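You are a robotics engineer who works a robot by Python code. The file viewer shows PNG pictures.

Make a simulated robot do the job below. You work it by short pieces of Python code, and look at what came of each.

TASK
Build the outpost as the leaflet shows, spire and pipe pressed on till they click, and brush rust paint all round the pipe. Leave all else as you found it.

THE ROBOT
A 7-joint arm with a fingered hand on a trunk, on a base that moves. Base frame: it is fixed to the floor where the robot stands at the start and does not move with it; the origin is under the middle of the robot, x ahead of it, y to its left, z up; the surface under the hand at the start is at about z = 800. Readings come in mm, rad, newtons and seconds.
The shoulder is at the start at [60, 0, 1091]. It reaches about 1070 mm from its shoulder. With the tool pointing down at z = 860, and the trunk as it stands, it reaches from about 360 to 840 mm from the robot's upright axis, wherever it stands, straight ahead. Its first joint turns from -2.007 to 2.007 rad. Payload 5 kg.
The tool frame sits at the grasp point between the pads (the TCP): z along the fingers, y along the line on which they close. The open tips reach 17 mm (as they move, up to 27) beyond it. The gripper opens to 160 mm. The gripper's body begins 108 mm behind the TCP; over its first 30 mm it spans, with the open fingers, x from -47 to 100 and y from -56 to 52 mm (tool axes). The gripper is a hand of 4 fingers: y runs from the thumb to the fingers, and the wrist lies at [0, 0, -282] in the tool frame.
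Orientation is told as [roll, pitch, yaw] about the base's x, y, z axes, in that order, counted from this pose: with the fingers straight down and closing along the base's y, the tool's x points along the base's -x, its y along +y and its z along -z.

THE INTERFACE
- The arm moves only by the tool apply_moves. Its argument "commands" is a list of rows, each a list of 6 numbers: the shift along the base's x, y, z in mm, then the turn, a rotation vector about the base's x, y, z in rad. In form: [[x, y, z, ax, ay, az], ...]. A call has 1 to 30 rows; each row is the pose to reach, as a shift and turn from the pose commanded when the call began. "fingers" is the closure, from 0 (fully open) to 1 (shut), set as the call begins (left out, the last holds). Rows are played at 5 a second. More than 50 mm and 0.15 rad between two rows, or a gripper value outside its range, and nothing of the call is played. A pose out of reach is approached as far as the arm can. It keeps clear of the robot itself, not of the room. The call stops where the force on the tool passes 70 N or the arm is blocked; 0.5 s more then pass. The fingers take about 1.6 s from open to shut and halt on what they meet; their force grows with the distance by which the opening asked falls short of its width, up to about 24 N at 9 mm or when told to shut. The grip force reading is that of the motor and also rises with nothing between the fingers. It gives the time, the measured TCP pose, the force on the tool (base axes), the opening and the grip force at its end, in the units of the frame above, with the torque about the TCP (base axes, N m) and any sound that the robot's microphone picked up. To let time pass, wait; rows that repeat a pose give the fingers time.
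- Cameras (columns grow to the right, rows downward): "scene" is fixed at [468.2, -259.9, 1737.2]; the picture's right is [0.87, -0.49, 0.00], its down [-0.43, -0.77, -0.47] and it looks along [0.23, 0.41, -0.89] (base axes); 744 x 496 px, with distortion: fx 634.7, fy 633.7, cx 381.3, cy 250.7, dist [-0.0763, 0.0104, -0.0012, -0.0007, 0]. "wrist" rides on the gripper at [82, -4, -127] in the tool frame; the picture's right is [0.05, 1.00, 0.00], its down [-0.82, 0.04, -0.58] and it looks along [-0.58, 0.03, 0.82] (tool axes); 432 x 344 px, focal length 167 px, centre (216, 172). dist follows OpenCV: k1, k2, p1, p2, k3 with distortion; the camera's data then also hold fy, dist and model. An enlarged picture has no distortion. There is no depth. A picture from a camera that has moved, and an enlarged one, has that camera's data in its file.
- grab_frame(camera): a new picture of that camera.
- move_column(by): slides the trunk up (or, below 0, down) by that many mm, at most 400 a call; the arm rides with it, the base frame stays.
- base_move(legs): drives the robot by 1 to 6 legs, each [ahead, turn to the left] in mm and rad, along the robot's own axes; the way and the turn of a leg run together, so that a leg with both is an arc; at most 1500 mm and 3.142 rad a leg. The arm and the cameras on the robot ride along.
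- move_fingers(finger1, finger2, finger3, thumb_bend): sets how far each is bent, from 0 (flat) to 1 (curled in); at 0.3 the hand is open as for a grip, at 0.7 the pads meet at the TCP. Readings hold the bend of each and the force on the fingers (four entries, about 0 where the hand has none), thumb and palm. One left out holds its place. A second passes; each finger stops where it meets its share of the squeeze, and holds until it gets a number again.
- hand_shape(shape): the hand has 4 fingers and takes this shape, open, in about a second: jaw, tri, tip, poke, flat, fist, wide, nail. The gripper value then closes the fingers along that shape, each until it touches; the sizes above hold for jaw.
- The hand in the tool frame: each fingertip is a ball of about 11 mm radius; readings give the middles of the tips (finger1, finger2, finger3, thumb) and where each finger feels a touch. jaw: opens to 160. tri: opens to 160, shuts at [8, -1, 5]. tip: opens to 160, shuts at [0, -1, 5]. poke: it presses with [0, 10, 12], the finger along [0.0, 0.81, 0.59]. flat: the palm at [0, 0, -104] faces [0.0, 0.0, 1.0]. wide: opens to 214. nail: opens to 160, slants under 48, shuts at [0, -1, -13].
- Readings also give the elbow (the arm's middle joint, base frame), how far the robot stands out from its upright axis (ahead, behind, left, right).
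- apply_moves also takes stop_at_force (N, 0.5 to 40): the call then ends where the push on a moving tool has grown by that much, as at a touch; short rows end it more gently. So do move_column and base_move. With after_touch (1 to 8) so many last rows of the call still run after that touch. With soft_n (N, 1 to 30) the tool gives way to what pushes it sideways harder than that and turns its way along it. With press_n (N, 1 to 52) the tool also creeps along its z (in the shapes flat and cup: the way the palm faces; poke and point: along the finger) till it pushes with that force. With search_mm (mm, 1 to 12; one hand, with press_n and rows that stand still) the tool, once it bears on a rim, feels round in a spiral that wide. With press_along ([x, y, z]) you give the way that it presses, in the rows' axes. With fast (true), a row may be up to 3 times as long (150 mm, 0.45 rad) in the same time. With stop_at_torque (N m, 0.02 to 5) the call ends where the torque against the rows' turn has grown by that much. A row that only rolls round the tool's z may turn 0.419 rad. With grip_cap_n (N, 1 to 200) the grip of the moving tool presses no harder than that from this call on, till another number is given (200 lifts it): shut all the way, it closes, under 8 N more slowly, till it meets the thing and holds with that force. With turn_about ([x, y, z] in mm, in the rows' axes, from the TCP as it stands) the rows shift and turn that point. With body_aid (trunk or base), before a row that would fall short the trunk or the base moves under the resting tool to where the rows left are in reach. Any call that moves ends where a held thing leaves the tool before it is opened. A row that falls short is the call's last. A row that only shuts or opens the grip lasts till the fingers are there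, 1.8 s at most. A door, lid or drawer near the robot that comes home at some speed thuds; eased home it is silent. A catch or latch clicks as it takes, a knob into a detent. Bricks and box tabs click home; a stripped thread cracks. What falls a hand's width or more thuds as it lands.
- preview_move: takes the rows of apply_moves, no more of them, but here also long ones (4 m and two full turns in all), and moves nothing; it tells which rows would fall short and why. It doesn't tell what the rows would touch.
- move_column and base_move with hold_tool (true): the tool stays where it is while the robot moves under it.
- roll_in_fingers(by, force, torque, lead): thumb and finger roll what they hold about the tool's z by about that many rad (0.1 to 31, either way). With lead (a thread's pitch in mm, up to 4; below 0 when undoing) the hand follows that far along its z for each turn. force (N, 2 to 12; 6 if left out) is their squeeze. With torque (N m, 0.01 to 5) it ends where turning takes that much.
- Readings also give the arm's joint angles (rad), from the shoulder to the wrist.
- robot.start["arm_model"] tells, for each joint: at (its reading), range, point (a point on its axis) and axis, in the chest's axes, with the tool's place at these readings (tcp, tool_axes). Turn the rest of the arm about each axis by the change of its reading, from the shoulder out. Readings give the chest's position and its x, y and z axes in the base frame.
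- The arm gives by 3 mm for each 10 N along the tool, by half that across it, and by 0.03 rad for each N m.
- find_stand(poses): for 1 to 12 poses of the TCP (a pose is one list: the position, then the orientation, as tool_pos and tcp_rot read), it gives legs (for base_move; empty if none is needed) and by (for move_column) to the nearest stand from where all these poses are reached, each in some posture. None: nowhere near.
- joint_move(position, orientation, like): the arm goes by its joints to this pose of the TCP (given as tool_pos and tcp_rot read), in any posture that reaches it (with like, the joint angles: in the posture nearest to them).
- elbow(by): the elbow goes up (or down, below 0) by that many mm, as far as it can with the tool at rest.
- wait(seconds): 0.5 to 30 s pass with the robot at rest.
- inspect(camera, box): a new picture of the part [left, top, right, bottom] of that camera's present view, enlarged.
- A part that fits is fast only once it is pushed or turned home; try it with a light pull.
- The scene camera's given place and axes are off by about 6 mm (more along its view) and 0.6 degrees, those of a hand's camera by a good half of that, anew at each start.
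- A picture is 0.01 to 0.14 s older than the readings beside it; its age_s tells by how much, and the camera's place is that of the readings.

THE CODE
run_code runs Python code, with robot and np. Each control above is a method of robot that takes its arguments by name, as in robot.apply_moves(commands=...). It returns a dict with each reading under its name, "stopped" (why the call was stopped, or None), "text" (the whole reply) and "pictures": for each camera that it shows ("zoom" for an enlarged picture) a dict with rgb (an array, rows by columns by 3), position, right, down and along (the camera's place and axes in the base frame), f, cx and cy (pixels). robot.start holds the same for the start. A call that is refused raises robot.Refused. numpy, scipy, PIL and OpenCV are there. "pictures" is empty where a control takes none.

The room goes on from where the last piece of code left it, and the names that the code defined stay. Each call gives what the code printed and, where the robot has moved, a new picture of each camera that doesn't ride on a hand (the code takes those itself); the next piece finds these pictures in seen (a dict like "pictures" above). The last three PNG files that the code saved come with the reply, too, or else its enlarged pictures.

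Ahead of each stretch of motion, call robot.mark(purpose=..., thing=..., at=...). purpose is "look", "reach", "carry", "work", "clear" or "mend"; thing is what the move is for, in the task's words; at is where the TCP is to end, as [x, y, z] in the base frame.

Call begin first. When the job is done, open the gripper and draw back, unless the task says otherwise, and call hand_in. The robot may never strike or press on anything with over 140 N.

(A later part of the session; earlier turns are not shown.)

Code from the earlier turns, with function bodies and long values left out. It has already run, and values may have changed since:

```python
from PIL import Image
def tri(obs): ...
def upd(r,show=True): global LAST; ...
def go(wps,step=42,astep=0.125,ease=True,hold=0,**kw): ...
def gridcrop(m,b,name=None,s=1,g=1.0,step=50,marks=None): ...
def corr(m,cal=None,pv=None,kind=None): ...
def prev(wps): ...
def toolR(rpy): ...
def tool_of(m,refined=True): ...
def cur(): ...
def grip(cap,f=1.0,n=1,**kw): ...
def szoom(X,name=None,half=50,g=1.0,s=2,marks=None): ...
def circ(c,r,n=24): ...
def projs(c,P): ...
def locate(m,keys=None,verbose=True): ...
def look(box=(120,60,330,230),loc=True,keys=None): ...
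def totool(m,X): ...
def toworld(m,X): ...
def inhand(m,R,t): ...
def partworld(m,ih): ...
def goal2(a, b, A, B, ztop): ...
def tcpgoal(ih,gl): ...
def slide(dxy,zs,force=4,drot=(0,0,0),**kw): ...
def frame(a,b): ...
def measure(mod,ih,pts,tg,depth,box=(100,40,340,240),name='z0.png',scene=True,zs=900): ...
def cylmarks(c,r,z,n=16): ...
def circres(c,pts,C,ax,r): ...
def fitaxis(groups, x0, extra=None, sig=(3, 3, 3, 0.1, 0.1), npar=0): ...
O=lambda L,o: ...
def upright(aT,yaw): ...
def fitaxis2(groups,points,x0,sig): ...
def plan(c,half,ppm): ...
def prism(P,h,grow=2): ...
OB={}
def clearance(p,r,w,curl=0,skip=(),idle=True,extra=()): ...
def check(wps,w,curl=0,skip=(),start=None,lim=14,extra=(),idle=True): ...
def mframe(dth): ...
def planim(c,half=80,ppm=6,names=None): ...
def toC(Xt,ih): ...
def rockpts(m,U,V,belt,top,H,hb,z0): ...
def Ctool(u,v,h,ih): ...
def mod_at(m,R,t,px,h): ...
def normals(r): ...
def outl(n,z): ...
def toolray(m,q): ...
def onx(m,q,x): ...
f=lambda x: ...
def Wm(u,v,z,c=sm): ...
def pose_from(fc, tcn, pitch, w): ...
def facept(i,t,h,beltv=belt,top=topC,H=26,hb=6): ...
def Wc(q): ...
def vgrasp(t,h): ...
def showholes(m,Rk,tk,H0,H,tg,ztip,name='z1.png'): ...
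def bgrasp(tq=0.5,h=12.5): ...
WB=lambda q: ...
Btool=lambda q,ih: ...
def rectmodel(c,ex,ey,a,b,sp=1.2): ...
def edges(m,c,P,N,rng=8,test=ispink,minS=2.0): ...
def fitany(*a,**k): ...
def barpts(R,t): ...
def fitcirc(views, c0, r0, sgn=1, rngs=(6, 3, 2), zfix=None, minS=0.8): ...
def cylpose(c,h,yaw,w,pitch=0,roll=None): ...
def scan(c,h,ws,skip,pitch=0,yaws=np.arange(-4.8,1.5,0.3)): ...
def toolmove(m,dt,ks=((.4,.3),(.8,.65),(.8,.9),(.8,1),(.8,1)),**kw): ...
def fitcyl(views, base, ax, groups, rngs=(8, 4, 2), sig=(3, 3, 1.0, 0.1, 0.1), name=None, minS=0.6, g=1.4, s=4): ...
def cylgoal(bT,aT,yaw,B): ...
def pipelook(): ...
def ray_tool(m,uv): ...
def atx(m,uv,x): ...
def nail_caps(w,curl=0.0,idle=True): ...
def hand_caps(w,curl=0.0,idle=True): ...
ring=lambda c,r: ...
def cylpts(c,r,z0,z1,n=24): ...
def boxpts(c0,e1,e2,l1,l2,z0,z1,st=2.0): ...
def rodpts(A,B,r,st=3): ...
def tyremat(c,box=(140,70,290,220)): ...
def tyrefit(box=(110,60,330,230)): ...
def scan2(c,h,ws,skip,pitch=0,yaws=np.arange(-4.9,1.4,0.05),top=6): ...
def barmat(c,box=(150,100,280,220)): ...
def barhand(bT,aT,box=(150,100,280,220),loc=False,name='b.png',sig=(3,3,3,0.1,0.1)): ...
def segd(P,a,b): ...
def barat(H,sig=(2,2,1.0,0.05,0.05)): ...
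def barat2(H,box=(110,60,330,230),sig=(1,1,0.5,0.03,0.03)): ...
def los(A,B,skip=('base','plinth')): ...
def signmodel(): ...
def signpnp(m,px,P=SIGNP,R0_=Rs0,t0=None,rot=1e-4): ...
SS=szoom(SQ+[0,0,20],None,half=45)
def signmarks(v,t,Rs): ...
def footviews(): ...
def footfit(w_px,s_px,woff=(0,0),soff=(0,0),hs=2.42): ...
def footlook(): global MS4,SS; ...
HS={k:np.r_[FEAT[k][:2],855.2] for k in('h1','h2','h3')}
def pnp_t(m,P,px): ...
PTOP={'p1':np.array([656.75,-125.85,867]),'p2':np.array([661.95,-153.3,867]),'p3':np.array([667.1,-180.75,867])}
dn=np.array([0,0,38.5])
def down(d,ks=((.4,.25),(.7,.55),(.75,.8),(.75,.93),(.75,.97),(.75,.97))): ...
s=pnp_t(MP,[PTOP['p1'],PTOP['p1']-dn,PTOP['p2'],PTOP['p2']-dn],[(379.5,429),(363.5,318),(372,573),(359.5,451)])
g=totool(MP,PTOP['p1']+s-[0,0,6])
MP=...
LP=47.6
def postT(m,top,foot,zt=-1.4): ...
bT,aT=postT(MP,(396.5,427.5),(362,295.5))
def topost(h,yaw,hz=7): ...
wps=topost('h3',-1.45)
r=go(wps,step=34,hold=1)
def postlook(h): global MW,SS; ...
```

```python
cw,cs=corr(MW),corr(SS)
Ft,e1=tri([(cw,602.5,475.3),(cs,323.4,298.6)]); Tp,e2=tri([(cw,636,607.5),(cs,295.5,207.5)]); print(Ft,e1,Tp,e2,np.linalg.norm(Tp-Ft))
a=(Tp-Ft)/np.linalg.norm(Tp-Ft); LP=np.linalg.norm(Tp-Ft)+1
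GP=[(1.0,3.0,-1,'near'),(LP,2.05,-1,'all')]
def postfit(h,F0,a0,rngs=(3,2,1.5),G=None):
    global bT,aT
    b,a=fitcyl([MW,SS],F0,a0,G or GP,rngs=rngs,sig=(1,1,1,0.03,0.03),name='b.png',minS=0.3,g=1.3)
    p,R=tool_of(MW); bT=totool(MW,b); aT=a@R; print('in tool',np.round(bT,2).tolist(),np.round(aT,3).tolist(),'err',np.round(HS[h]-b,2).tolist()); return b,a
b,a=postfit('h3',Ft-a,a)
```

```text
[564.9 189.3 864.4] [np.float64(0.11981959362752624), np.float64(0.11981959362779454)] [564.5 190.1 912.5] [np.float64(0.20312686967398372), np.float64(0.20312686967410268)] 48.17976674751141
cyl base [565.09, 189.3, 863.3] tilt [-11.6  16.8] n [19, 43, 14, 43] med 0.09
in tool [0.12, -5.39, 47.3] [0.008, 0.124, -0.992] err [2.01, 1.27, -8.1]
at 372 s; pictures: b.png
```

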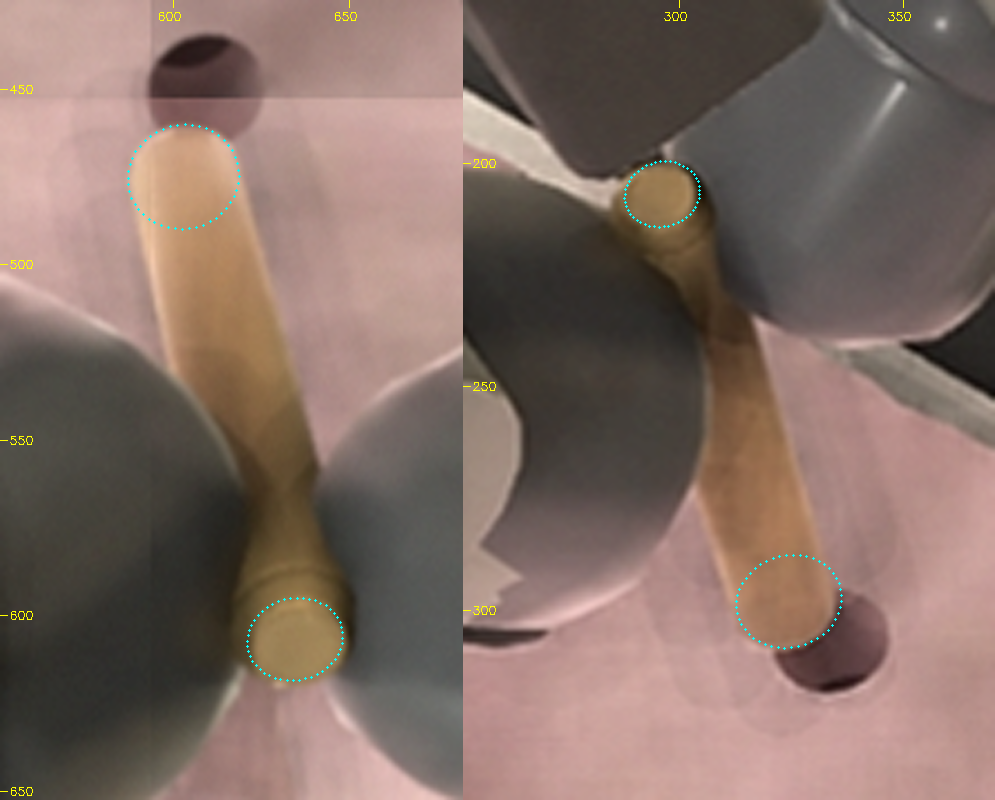

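```python
GP=[(1.0,2.92,-1,'near'),(LP,2.0,-1,'all')]
def postnear(h,b,gain=0.6,to=2.5):
    e=(HS[h]-b)[:2]*gain; dz=b[2]-855.2-to
    r=upd(robot.apply_moves(commands=[[float(e[0]*k),float(e[1]*k),-float(dz*q),0,0,0] for k,q in((.6,.35),(1,.75),(1,1),(1,1))],stop_at_force=3))
    postlook(h); p,R=tool_of(MW); return postfit(h,p+R@bT,R@aT)
b,a=postnear('h3',b)
```

```text
t 373.7 pos [567.6, 190.6, 904.4] rot [0.133, -0.012, -1.454] F [-1.0, -0.2, 0.3] w 1.5 ff [0.0, 5.5, 0.1, 0.0, 5.5, 0.0] stop None
    ['touch: [-, [0.5, 2.7, 5.3], -, [1.4, -2.9, 5.5]]', "joints allow a turn about the tool's z of: [4.538, -3.665]"]
locate n 87 med 0.23 pv [0.3 0.1 1.2] [ 0.3 -0.7  4.7]
locate n 24 med 0.27 pv [ 0.1  0.  -0.1] [-0.4 -1.6  2.4]
err by hand [-1.29, 0.22, -1.46]
cyl base [568.46, 190.52, 856.86] tilt [-10.7  17.8] n [19, 47, 14, 47] med 0.04
in tool [0.29, -5.29, 47.11] [0.008, 0.125, -0.992] err [-1.35, 0.05, -1.66]
at 374 s; pictures: scene, a.png, b.png
```

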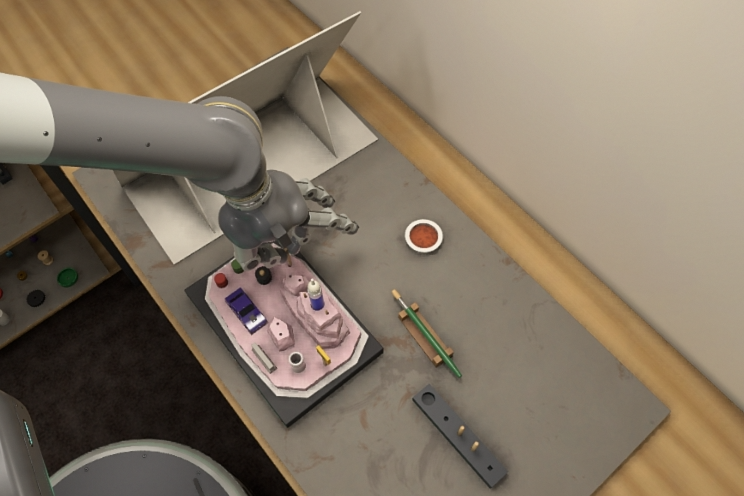

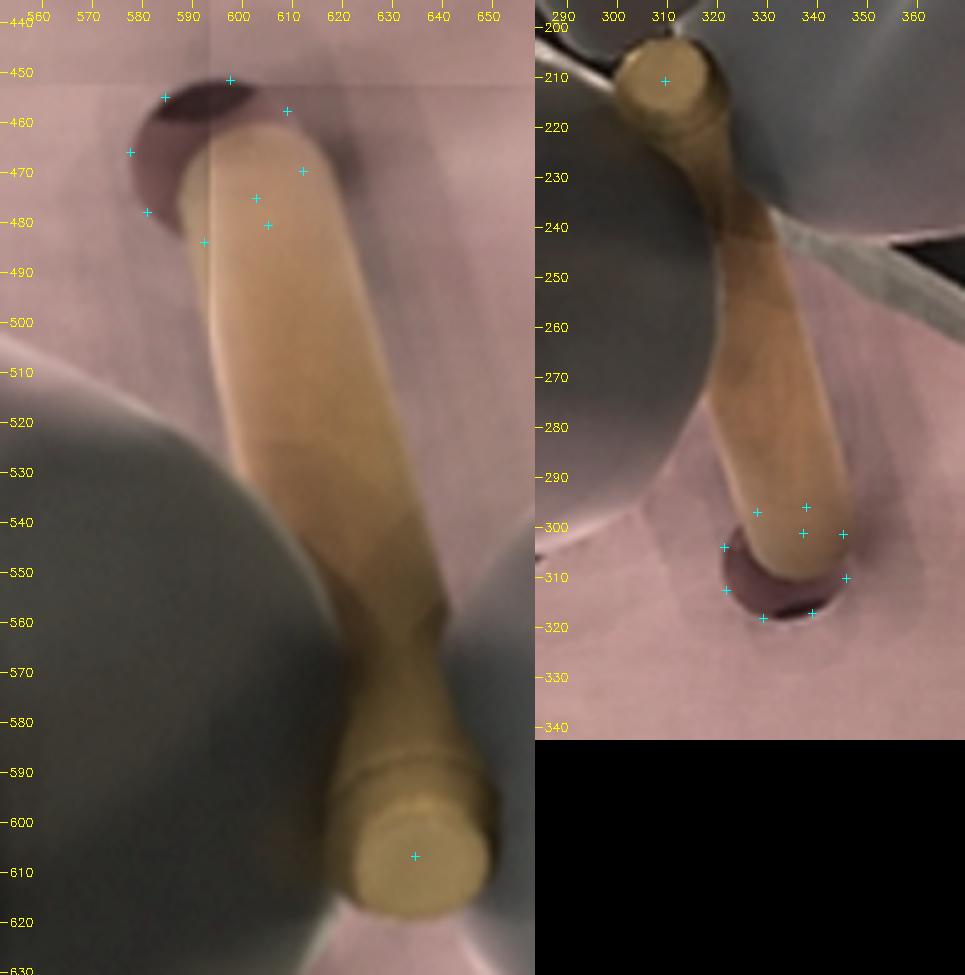

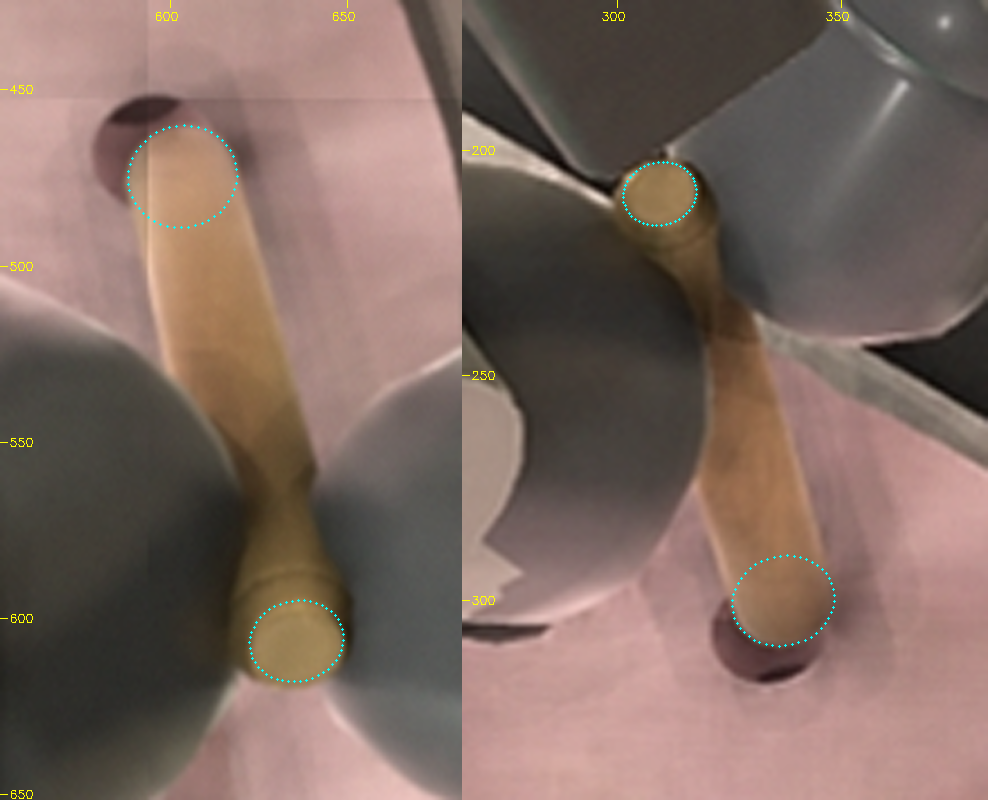

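```python
r=slide((-0.6,0),[0,1,2,3.5,5.5,8,10.5,12.5,14],force=2.5); normals(r)
postlook('h3')
```

```text
t 375.1 pos [567.8, 192.4, 902.2] rot [0.133, -0.012, -1.454] F [0.1, -0.1, 1.1] w 2.0 ff [0.0, 6.3, 0.0, 0.0, 6.4, 0.0] stop stopped in row 5: the force on the tool changed by as much as was asked; the commanded pose now lies on the row's line, as far along as the tool got
    ['touch: [-, [1.1, 2.8, 5.0], -, [1.6, -3.2, 4.8]]', "joints allow a turn about the tool's z of: [4.538, -3.665]", "stopped in row 5: the force on the tool changed by as much as was asked; the commanded pose now lies on the row's line, as far along as the tool got"]
  tip 1 len 8.3 side 11 down -8
  tip 3 len 10.1 side 11 down 2
locate n 73 med 0.23 pv [-1.  -0.8  0.5] [-0.7  0.3  3.9]
locate n 24 med 0.26 pv [ 0.1  0.  -0.1] [-0.4 -1.5  2.1]
err by hand [-1.78, -1.18, -0.04]
at 375 s; pictures: scene, a.png
```

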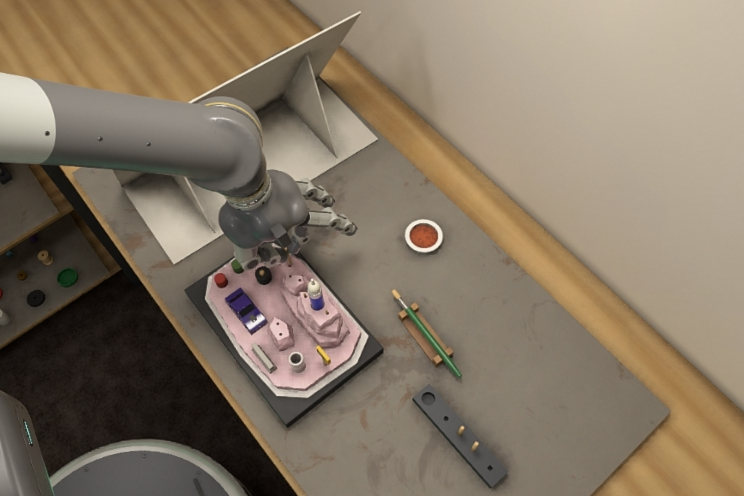

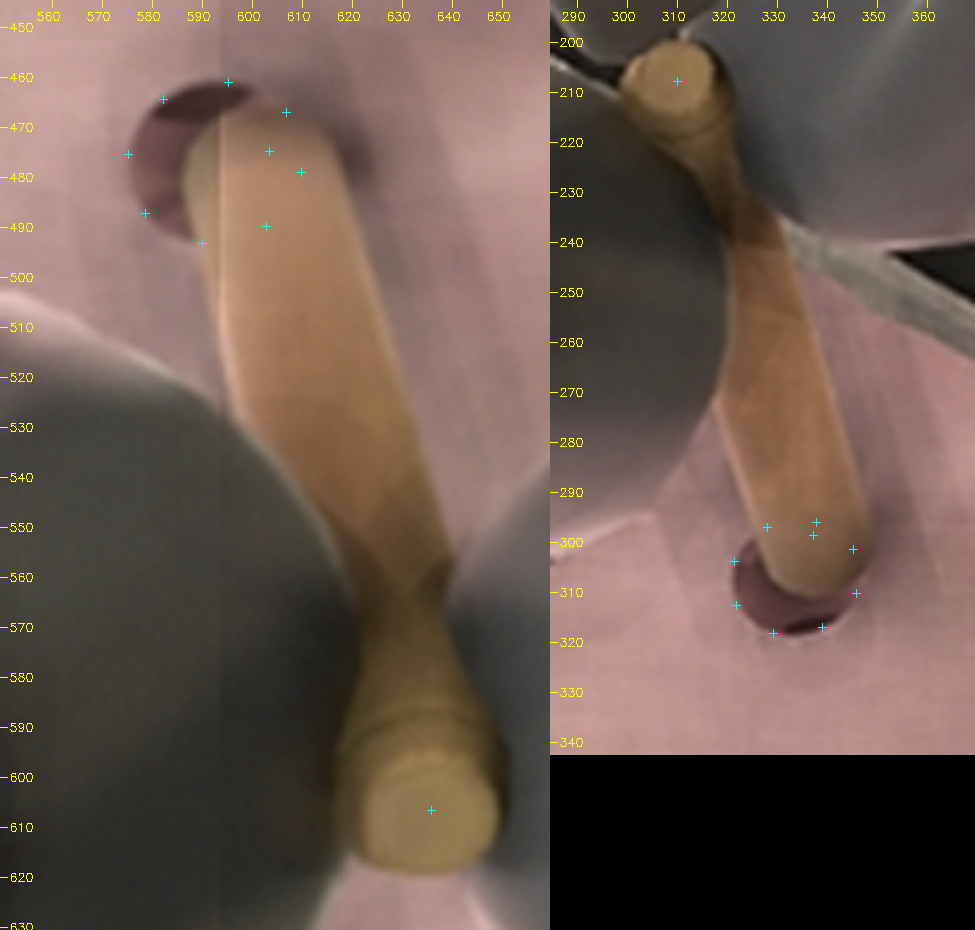

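```python
r=upd(robot.apply_moves(commands=[[-0.2,-0.1,1.3,0,0,0],[-1.1,-0.5,1.3,0,0,0],[-1.2,-0.6,1.3,0,0,0],[-1.2,-0.6,1.3,0,0,0]]))
postlook('h3'); p,R=tool_of(MW); b,a=postfit('h3',p+R@bT,R@aT,rngs=(5,3,1.5))
```

```text
t 376.0 pos [565.9, 191.6, 904.4] rot [0.135, -0.012, -1.452] F [0.5, 0.5, -0.6] w 2.0 ff [0.1, 6.1, 0.0, 0.1, 6.2, 0.0] stop None
    ['touch: [-, [2.0, 2.7, 5.3], -, [0.4, -3.3, 5.0]]', "joints allow a turn about the tool's z of: [4.538, -3.665]"]
locate n 80 med 0.23 pv [-0.6  0.   0.1] [-0.2 -0.   4.5]
locate n 24 med 0.22 pv [ 0.1  0.  -0. ] [-0.5 -2.4  3.8]
err by hand [0.2, -0.0, -0.92]
cyl base [567.0, 190.5, 856.28] tilt [-15.6  20. ] n [19, 46, 13, 45] med 0.06
in tool [0.19, -5.19, 46.97] [0.012, 0.12, -0.993] err [0.11, 0.08, -1.08]
at 376 s; pictures: scene, a.png, b.png
```

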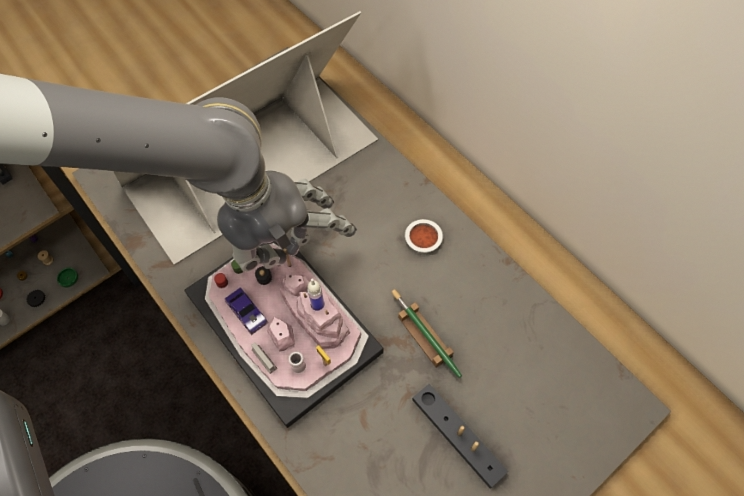

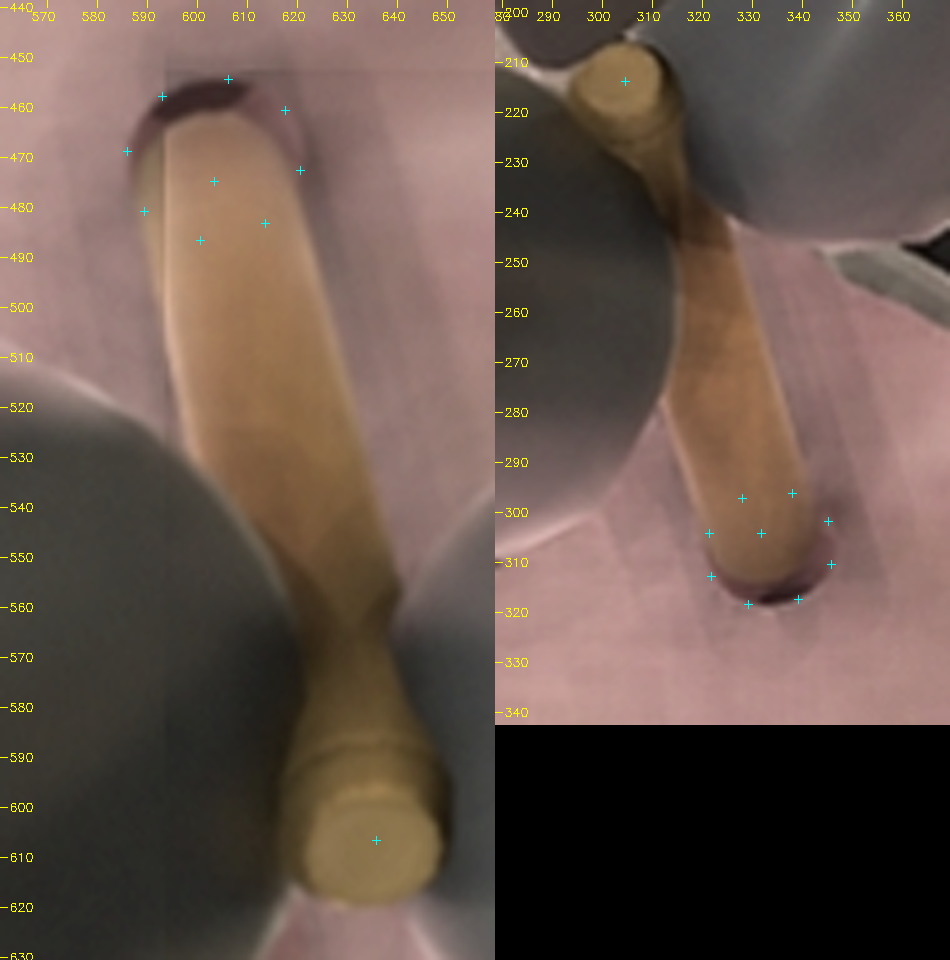

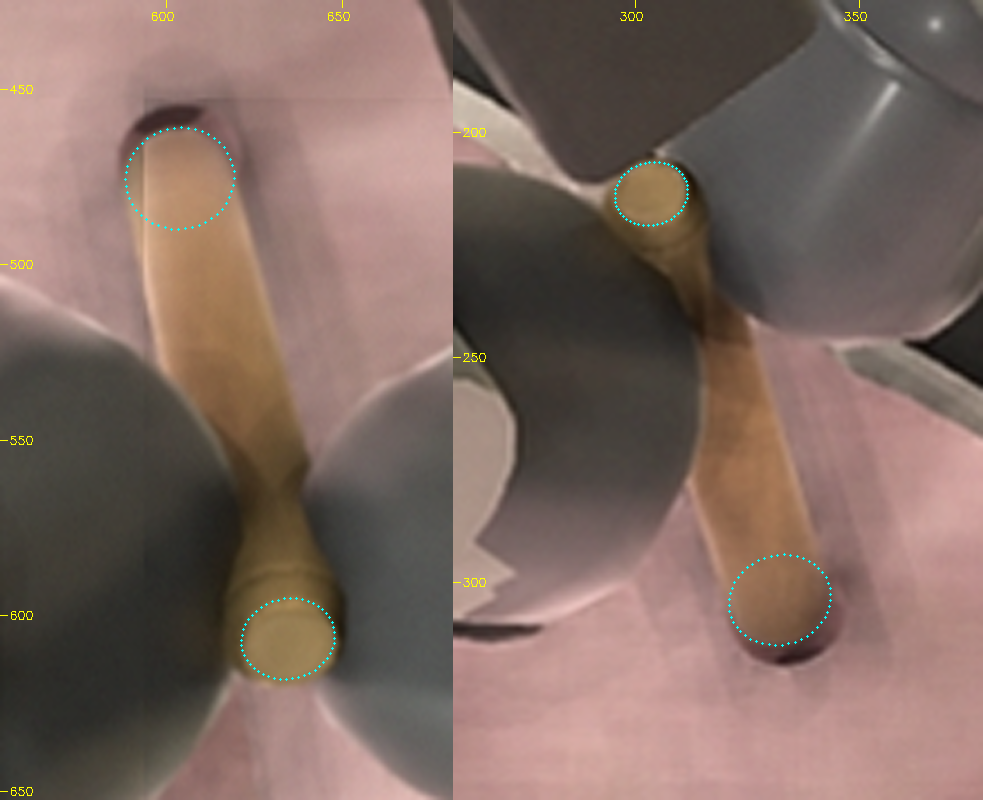

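```python
rows=[[-0.3,-0.15,-1,0,0,0]]+[[-0.6,-0.3,-z,0,0,0] for z in(2,3.5,5.5,8,10.5,12.2,13.5)]
r=upd(robot.apply_moves(commands=rows,stop_at_force=2.5)); normals(r)
postlook('h3')
```

```text
t 378.4 pos [566.5, 191.6, 889.8] rot [0.135, -0.012, -1.452] F [0.8, -0.2, 2.6] w 2.0 ff [0.0, 6.4, 0.0, 0.0, 6.3, 0.0] stop stopped in row 8: the force on the tool changed by as much as was asked; the commanded pose now lies on the row's line, as far along as the tool got
    ['touch: [-, [1.0, 3.2, 5.7], -, [1.7, -2.6, 5.3]]', "joints allow a turn about the tool's z of: [4.538, -3.665]", "stopped in row 8: the force on the tool changed by as much as was asked; the commanded pose now lies on the row's line, as far along as the tool got"]
  tip 1 len 7.9 side 11 down -4
  tip 3 len 10.7 side 11 down 5
locate n 73 med 0.27 pv [ 0.1  0.2 -0.1] [0.1 0.3 3.6]
locate n 21 med 0.36 pv [ 0. -0.  0.] [-0.4 -2.2  3.4]
err by hand [0.26, 0.92, 10.96]
at 378 s; pictures: scene, a.png
```

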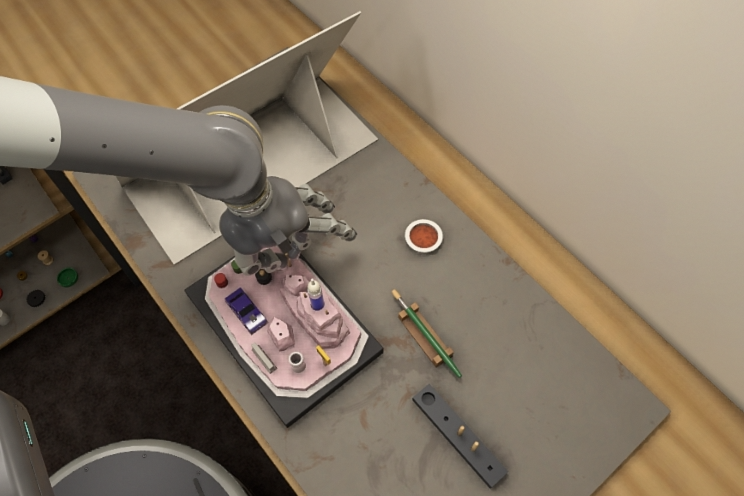

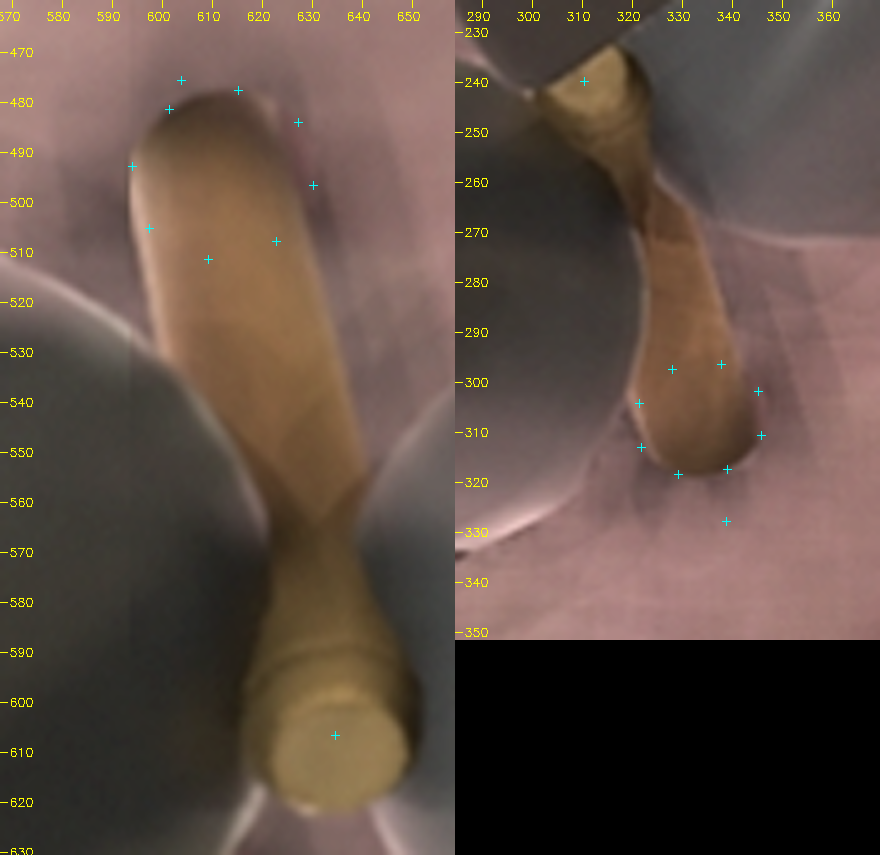

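```python
def nextpost(hdone,k,thing):
    global MP
    robot.mark(purpose='clear',thing=thing[0],at=[float(HS[hdone][0]),float(HS[hdone][1]),925])
    r=upd(robot.apply_moves(commands=[[0,0,0,0,0,0]],fingers=0.89)); print(r['fingertips'])
    OB[hdone]=cylpts(HS[hdone],3,855,893.5,10); OB.pop('post%d'%(int(k[1])-1),None)
    rg=(0.085,0,-1.385); pg=PTOP[k]-[0,0,6]-toolR(rg)@np.array([-0.9,-1.5,5]); p,r_=cur()
    wps=[(p+[0,0,32],r_),(p+[30,3,45],r_),((675,185,935),rg),((705,100,935),rg),((700,-60,925),rg),(pg+[5,12,38],rg),(pg+[0,0,26],rg)]
    check(wps+[(pg,rg)],17,0,lim=22)
    robot.mark(purpose='reach',thing=thing[1],at=[float(x) for x in pg])
    r=go(wps,step=36,hold=1); print(r['fingertips'])
    MP=look((150,70,280,220),loc=False); gridcrop(MP,[250,200,550,660],'a.png',2.2,1.2,20,marks=projs(corr(MP),[PTOP[k],PTOP[k]-dn]))
nextpost('h3','p2',('first post','second post'))
```

```text
t 379.9 pos [566.4, 190.6, 888.8] rot [0.135, -0.012, -1.452] F [-0.2, -0.4, 0.1] w 15.7 ff [0.1, 0.0, 0.0, 0.0, 0.0, 0.0] stop None
    ['mean force: [0.23, -0.12, 0.93]', "joints allow a turn about the tool's z of: [4.538, -3.665]"]
[[29.2, 120.5, -11.3], [0.1, 19.5, 6.8], [-29.9, 118.9, -10.7], [0.3, -21.2, 3.7]]
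clear: {'h3': (2.6, 'f2tip', [566, 189, 898]), 'post2': (4.4, 'thtip', [663, -152, 874]), 'tyre2': (8.9, 'thtip', [566, 189, 898]), 'tpost': (10.0, 'thtip', [566, 189, 898]), 'rockB': (13.6, 'thtip', [566, 189, 898]), 'slab': (15.5, 'thtip', [566, 189, 898]), 'rack': (16.6, 'thnail', [663, -152, 866]), 'tyre1': (16.9, 'thnail', [566, 189, 898]), 'post3': (19.8, 'thtip', [663, -152, 874]), 'base': (21.4, 'thnail', [566, 189, 898])}
t 383.4 pos [663.2, -151.6, 893.6] rot [0.087, 0.003, -1.379] F [0.3, 0.6, 0.5] w 15.7 ff [0.0, 0.1, 0.0, 0.0, 0.0, 0.1] stop None
    ["joints allow a turn about the tool's z of: [5.411, -2.618]"]
[[30.1, 124.7, -14.2], [0.1, 19.5, 6.8], [-30.0, 124.0, -14.8], [0.3, -21.2, 3.7]]
at 383 s; pictures: scene, a.png
```

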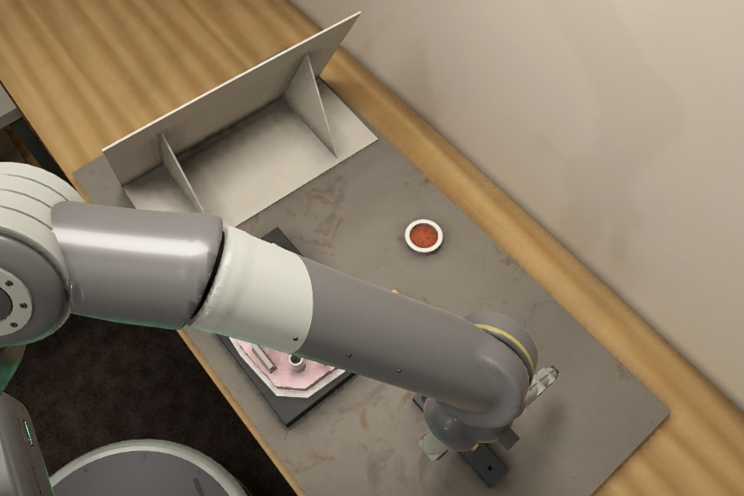

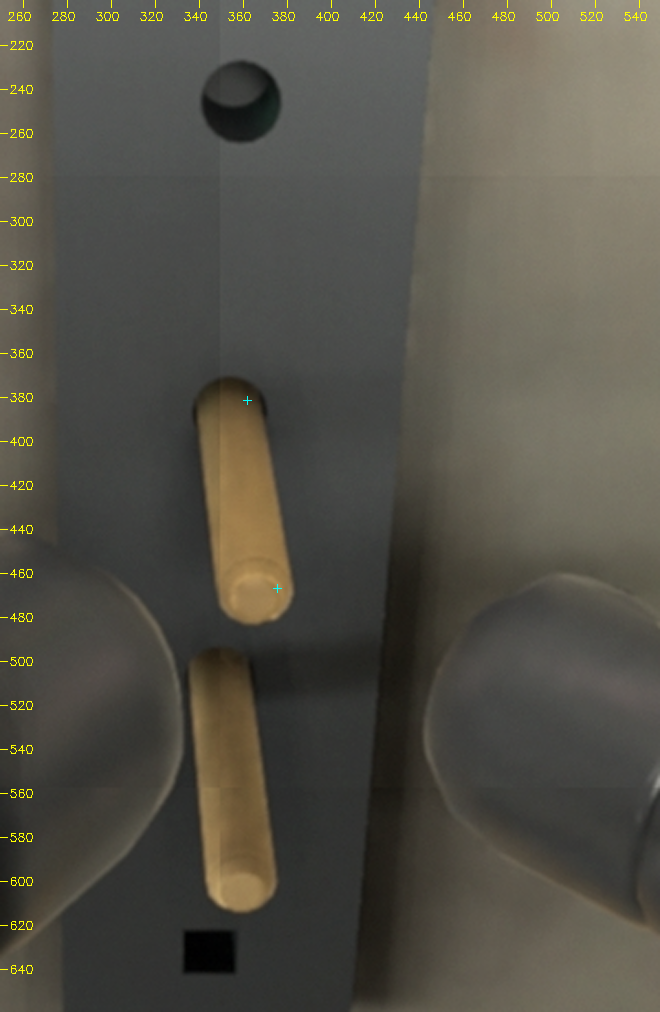

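```python
s=pnp_t(MP,[PTOP['p1']-dn,PTOP['p2'],PTOP['p2']-dn,PTOP['p3'],PTOP['p3']-dn],[(359,245.5),(366,470.5),(354,386.5),(359.3,604),(350,506.5)])
g=totool(MP,PTOP['p2']+s-[0,0,6]); print(g)
p,R=tool_of(MP); d=R@(g-np.array([-0.8,-0.6,5])); print(d); d[0]-=1.0
r=down(d)
MP=look((150,70,280,220),loc=False); gridcrop(MP,[280,220,500,720],'a.png',2.1,1.2,20,marks=projs(corr(MP),[toworld(MP,[-0.8,-0.6+.085*6,-1])]))
```

```text
shift [-1.32, -1.46, -0.65] rms 0.55
[-1.7 -4.6 32.9]
[ -1.4  -1.1 -28.1]
t 385.2 pos [662.9, -151.8, 863.6] rot [0.087, 0.002, -1.38] F [-0.4, 0.5, 0.4] w 15.7 ff [0.0, 0.1, 0.1, 0.1, 0.0, 0.1] stop None
    ["joints allow a turn about the tool's z of: [5.411, -2.618]"]
at 385 s; pictures: scene, a.png
```

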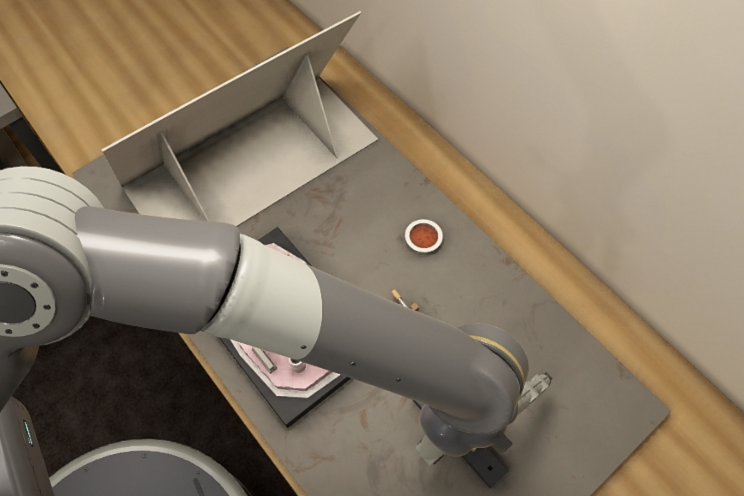

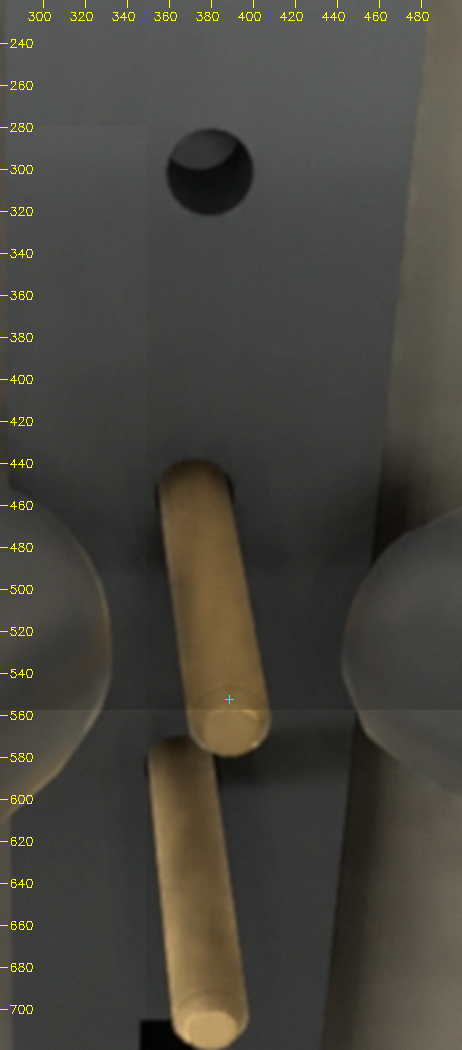

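```python
s=pnp_t(MP,[PTOP['p1']-dn,PTOP['p2'],PTOP['p2']-dn,PTOP['p3'],PTOP['p3']-dn],[(379.5,301),(389,567.5),(372,455),(379.3,709),(365.5,585)])
g=totool(MP,PTOP['p2']+s-[0,0,6]); print(np.round(g,2))
```

```text
shift [-0.18, -0.93, -0.9] rms 0.94
[-2.8 -0.4  3.6]
at 385 s; pictures: none, as the robot has not moved
```

```python
r=upd(robot.apply_moves(commands=[[0.15,-0.9,0,0,0,0],[0.25,-1.45,0,0,0,0],[0.25,-1.45,0,0,0,0]]))
MP=look((150,70,280,220),loc=False); gridcrop(MP,[280,220,500,720],'a.png',2.1,1.2,20,marks=projs(corr(MP),[toworld(MP,[-0.8,-0.6+.085*6,-2.4])]))
```

```text
t 385.9 pos [663.0, -152.8, 861.9] rot [0.087, 0.002, -1.38] F [0.3, -0.5, 0.6] w 15.7 ff [0.0, 0.0, 0.0, 0.1, 0.0, 0.1] stop None
    ["joints allow a turn about the tool's z of: [5.411, -2.618]"]
at 386 s; pictures: scene, a.png
```

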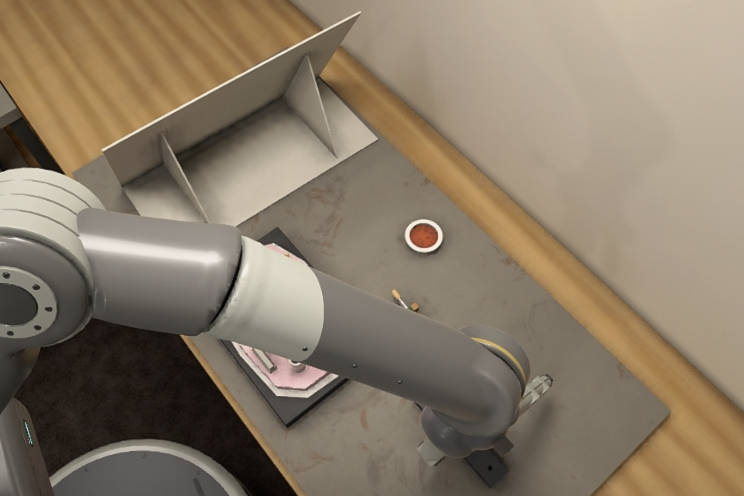

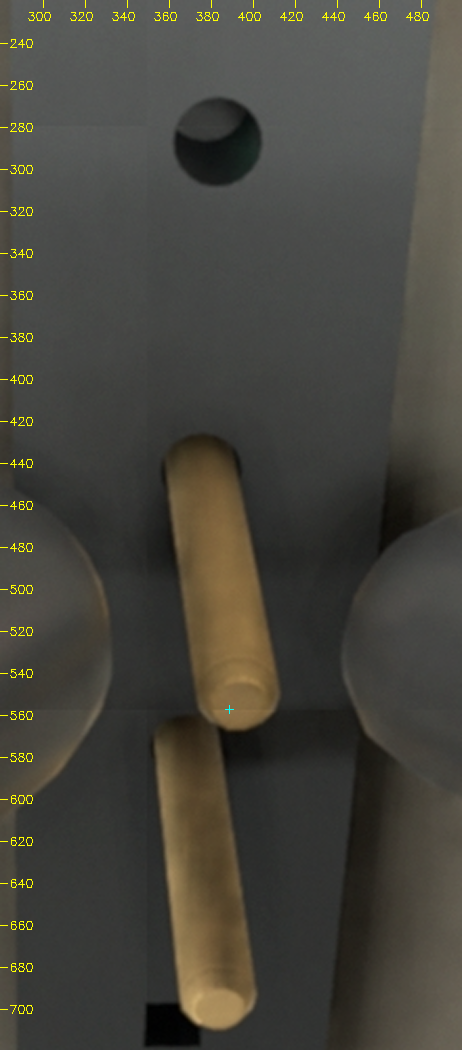

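```python
s=pnp_t(MP,[PTOP['p1']-dn,PTOP['p2'],PTOP['p2']-dn,PTOP['p3'],PTOP['p3']-dn],[(383.5,286.5),(393.3,554.5),(375.5,443),(383.3,699),(369,575.5)])
g=totool(MP,PTOP['p2']+s-[0,0,6]); print(np.round(g,2))
def takepost(thing,h):
    global MP
    r=grip(6); normals(r)
    assert r['finger forces'][1]>1.5
    robot.mark(purpose='carry',thing=thing,at=[float(HS[h][0]),float(HS[h][1]),890])
    r=upd(robot.apply_moves(commands=[[0,0,z,0,0,0] for z in(3,7,12,17,22)],stop_at_force=4)); normals(r); print(r['fingertips'])
    MP=look((150,90,280,220),loc=False); gridcrop(MP,[300,220,460,480],'a.png',3.8,1.4,10)
if abs(g[0]+0.6)<1.1 and abs(g[1]+0.5)<1.2: takepost('second post','h2')
```

```text
shift [-0.36, -1.19, -0.03] rms 0.92
[-0.2  0.1  3.2]
t 387.0 pos [663.0, -152.6, 862.0] rot [0.087, 0.002, -1.38] F [0.7, -0.5, -0.3] w 0.5 ff [0.0, 5.1, 0.0, 0.0, 5.1, 0.1] stop None
    ['mean force: [-0.07, 0.13, 0.45]', 'touch: [-, [0.3, 1.8, 6.2], -, [0.6, -3.9, 5.3]]', "joints allow a turn about the tool's z of: [5.411, -2.618]"]
   grip 6.2 [[29.6, 118.5, -9.6], [0.0, 10.4, 6.6], [-29.7, 121.6, -11.8], [-0.1, -14.6, 4.1]] [0.06, 0.7, 0.04, 0.69]
  tip 1 len 8.6 side 2 down -3
  tip 3 len 10.8 side 4 down 6
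t 388.4 pos [663.3, -153.7, 886.4] rot [0.089, 0.002, -1.379] F [-0.3, -0.4, 0.2] w 1.2 ff [0.0, 5.8, 0.0, 0.1, 5.9, 0.1] stop None
    ['touch: [-, [-0.4, 2.1, 5.2], -, [0.0, -4.5, 4.5]]', "joints allow a turn about the tool's z of: [5.411, -2.618]"]
  tip 1 len 9.4 side -2 down -10
  tip 3 len 10.1 side 1 down 2
[[29.6, 103.1, 1.7], [-0.1, 11.3, 6.9], [-30.2, 99.9, 3.2], [-0.1, -14.6, 4.1]]
at 388 s; pictures: scene, a.png
```

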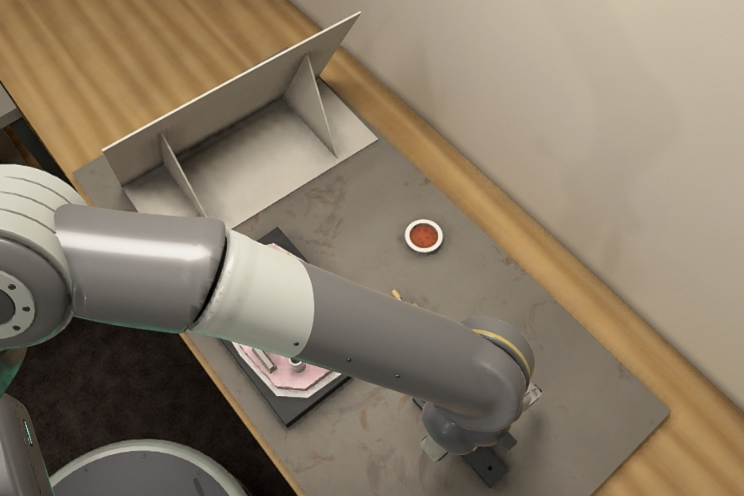

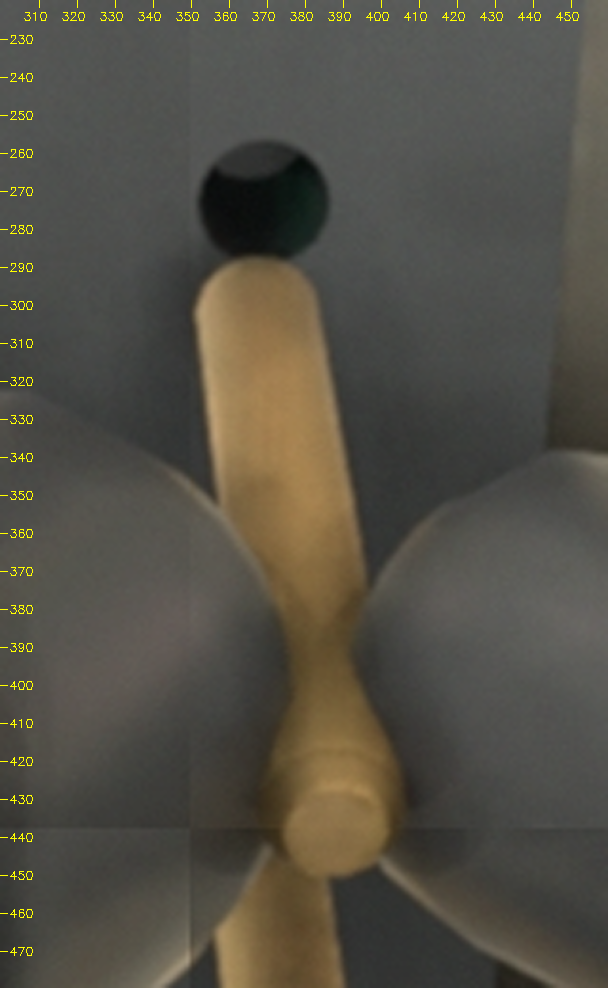

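```python
bT,aT=postT(MP,(388,438.5),(367.3,302),zt=-3.0)
def topost(h,yaw,hz=7,off=(2.5,0,0)):
    pg,rg=cylgoal(bT,aT,yaw,HS[h]+[0,0,hz]+off); p,r_=cur(); print(pg,rg)
    wps=[(p+[6,6,30],r_),((700,-60,935),rg),((712,100,945),rg),((685,pg[1]-5,950),rg),((pg[0]+40,pg[1]+22,948),rg),(pg+[6,4,28],rg),(pg+[0,0,8],rg),(pg,rg)]
    check(wps,2,1.65,skip=('post1','post2','post3')[:{'h3':1,'h2':2,'h1':3}[h]],lim=22,extra=[('post',bT+aT*3,bT+aT*45,3)]); print(prev(wps)); return wps
wps=topost('h2',-1.5)
```

```text
top [-0.64, -0.18, -3.0] foot [-0.63, -4.43, 46.0] axis [-0.0, 0.086, -0.996]
[557.4 215.3 908.4] (np.float64(0.08658460629735669), np.float64(-0.00015796112684695636), -1.5)
clear: {'base': (7.3, 'post', [557, 215, 908]), 'h3': (13.6, 'f2tip', [557, 215, 908]), 'rack': (18.2, 'post', [662, -151, 893])}
every row is in reach
at 388 s; pictures: scene
```

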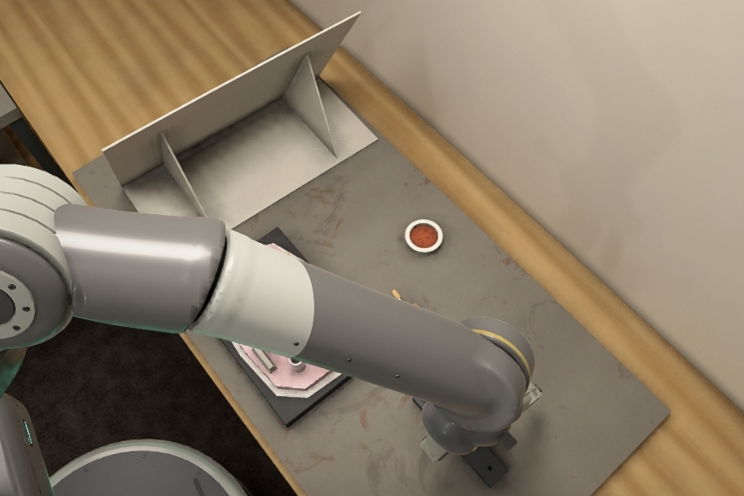

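```python
r=go(wps,step=34,hold=1); normals(r)
assert r['stopped'] is None
postlook('h2'); p,R=tool_of(MW); b,a=postfit('h2',p+R@bT,R@aT,rngs=(5,3,1.5))
```

```text
t 392.6 pos [560.4, 215.3, 908.7] rot [0.081, -0.003, -1.503] F [-0.2, 0.2, 0.6] w 1.0 ff [0.1, 5.9, 0.0, 0.1, 5.9, 0.0] stop None
    ['touch: [-, [-0.3, 2.9, 6.4], -, [0.2, -4.6, 5.2]]', "joints allow a turn about the tool's z of: [4.538, -3.665]"]
  tip 1 len 7.6 side 3 down -1
  tip 3 len 10.1 side 2 down 6
locate n 75 med 0.2 pv [ 0.1 -0.7  0.7] [-1.6  0.1  3.4]
locate n 66 med 0.25 pv [ 0.1 -0.  -0. ] [-0.4 -2.3  3.8]
err by hand [-4.44, 1.25, -7.66]
cyl base [558.85, 213.73, 863.27] tilt [2.9 5.6] n [18, 40, 5, 46] med 0.05
in tool [-0.25, -4.46, 45.58] [0.003, 0.084, -0.996] err [-4.36, 0.88, -8.07]
at 393 s; pictures: scene, a.png, b.png
```

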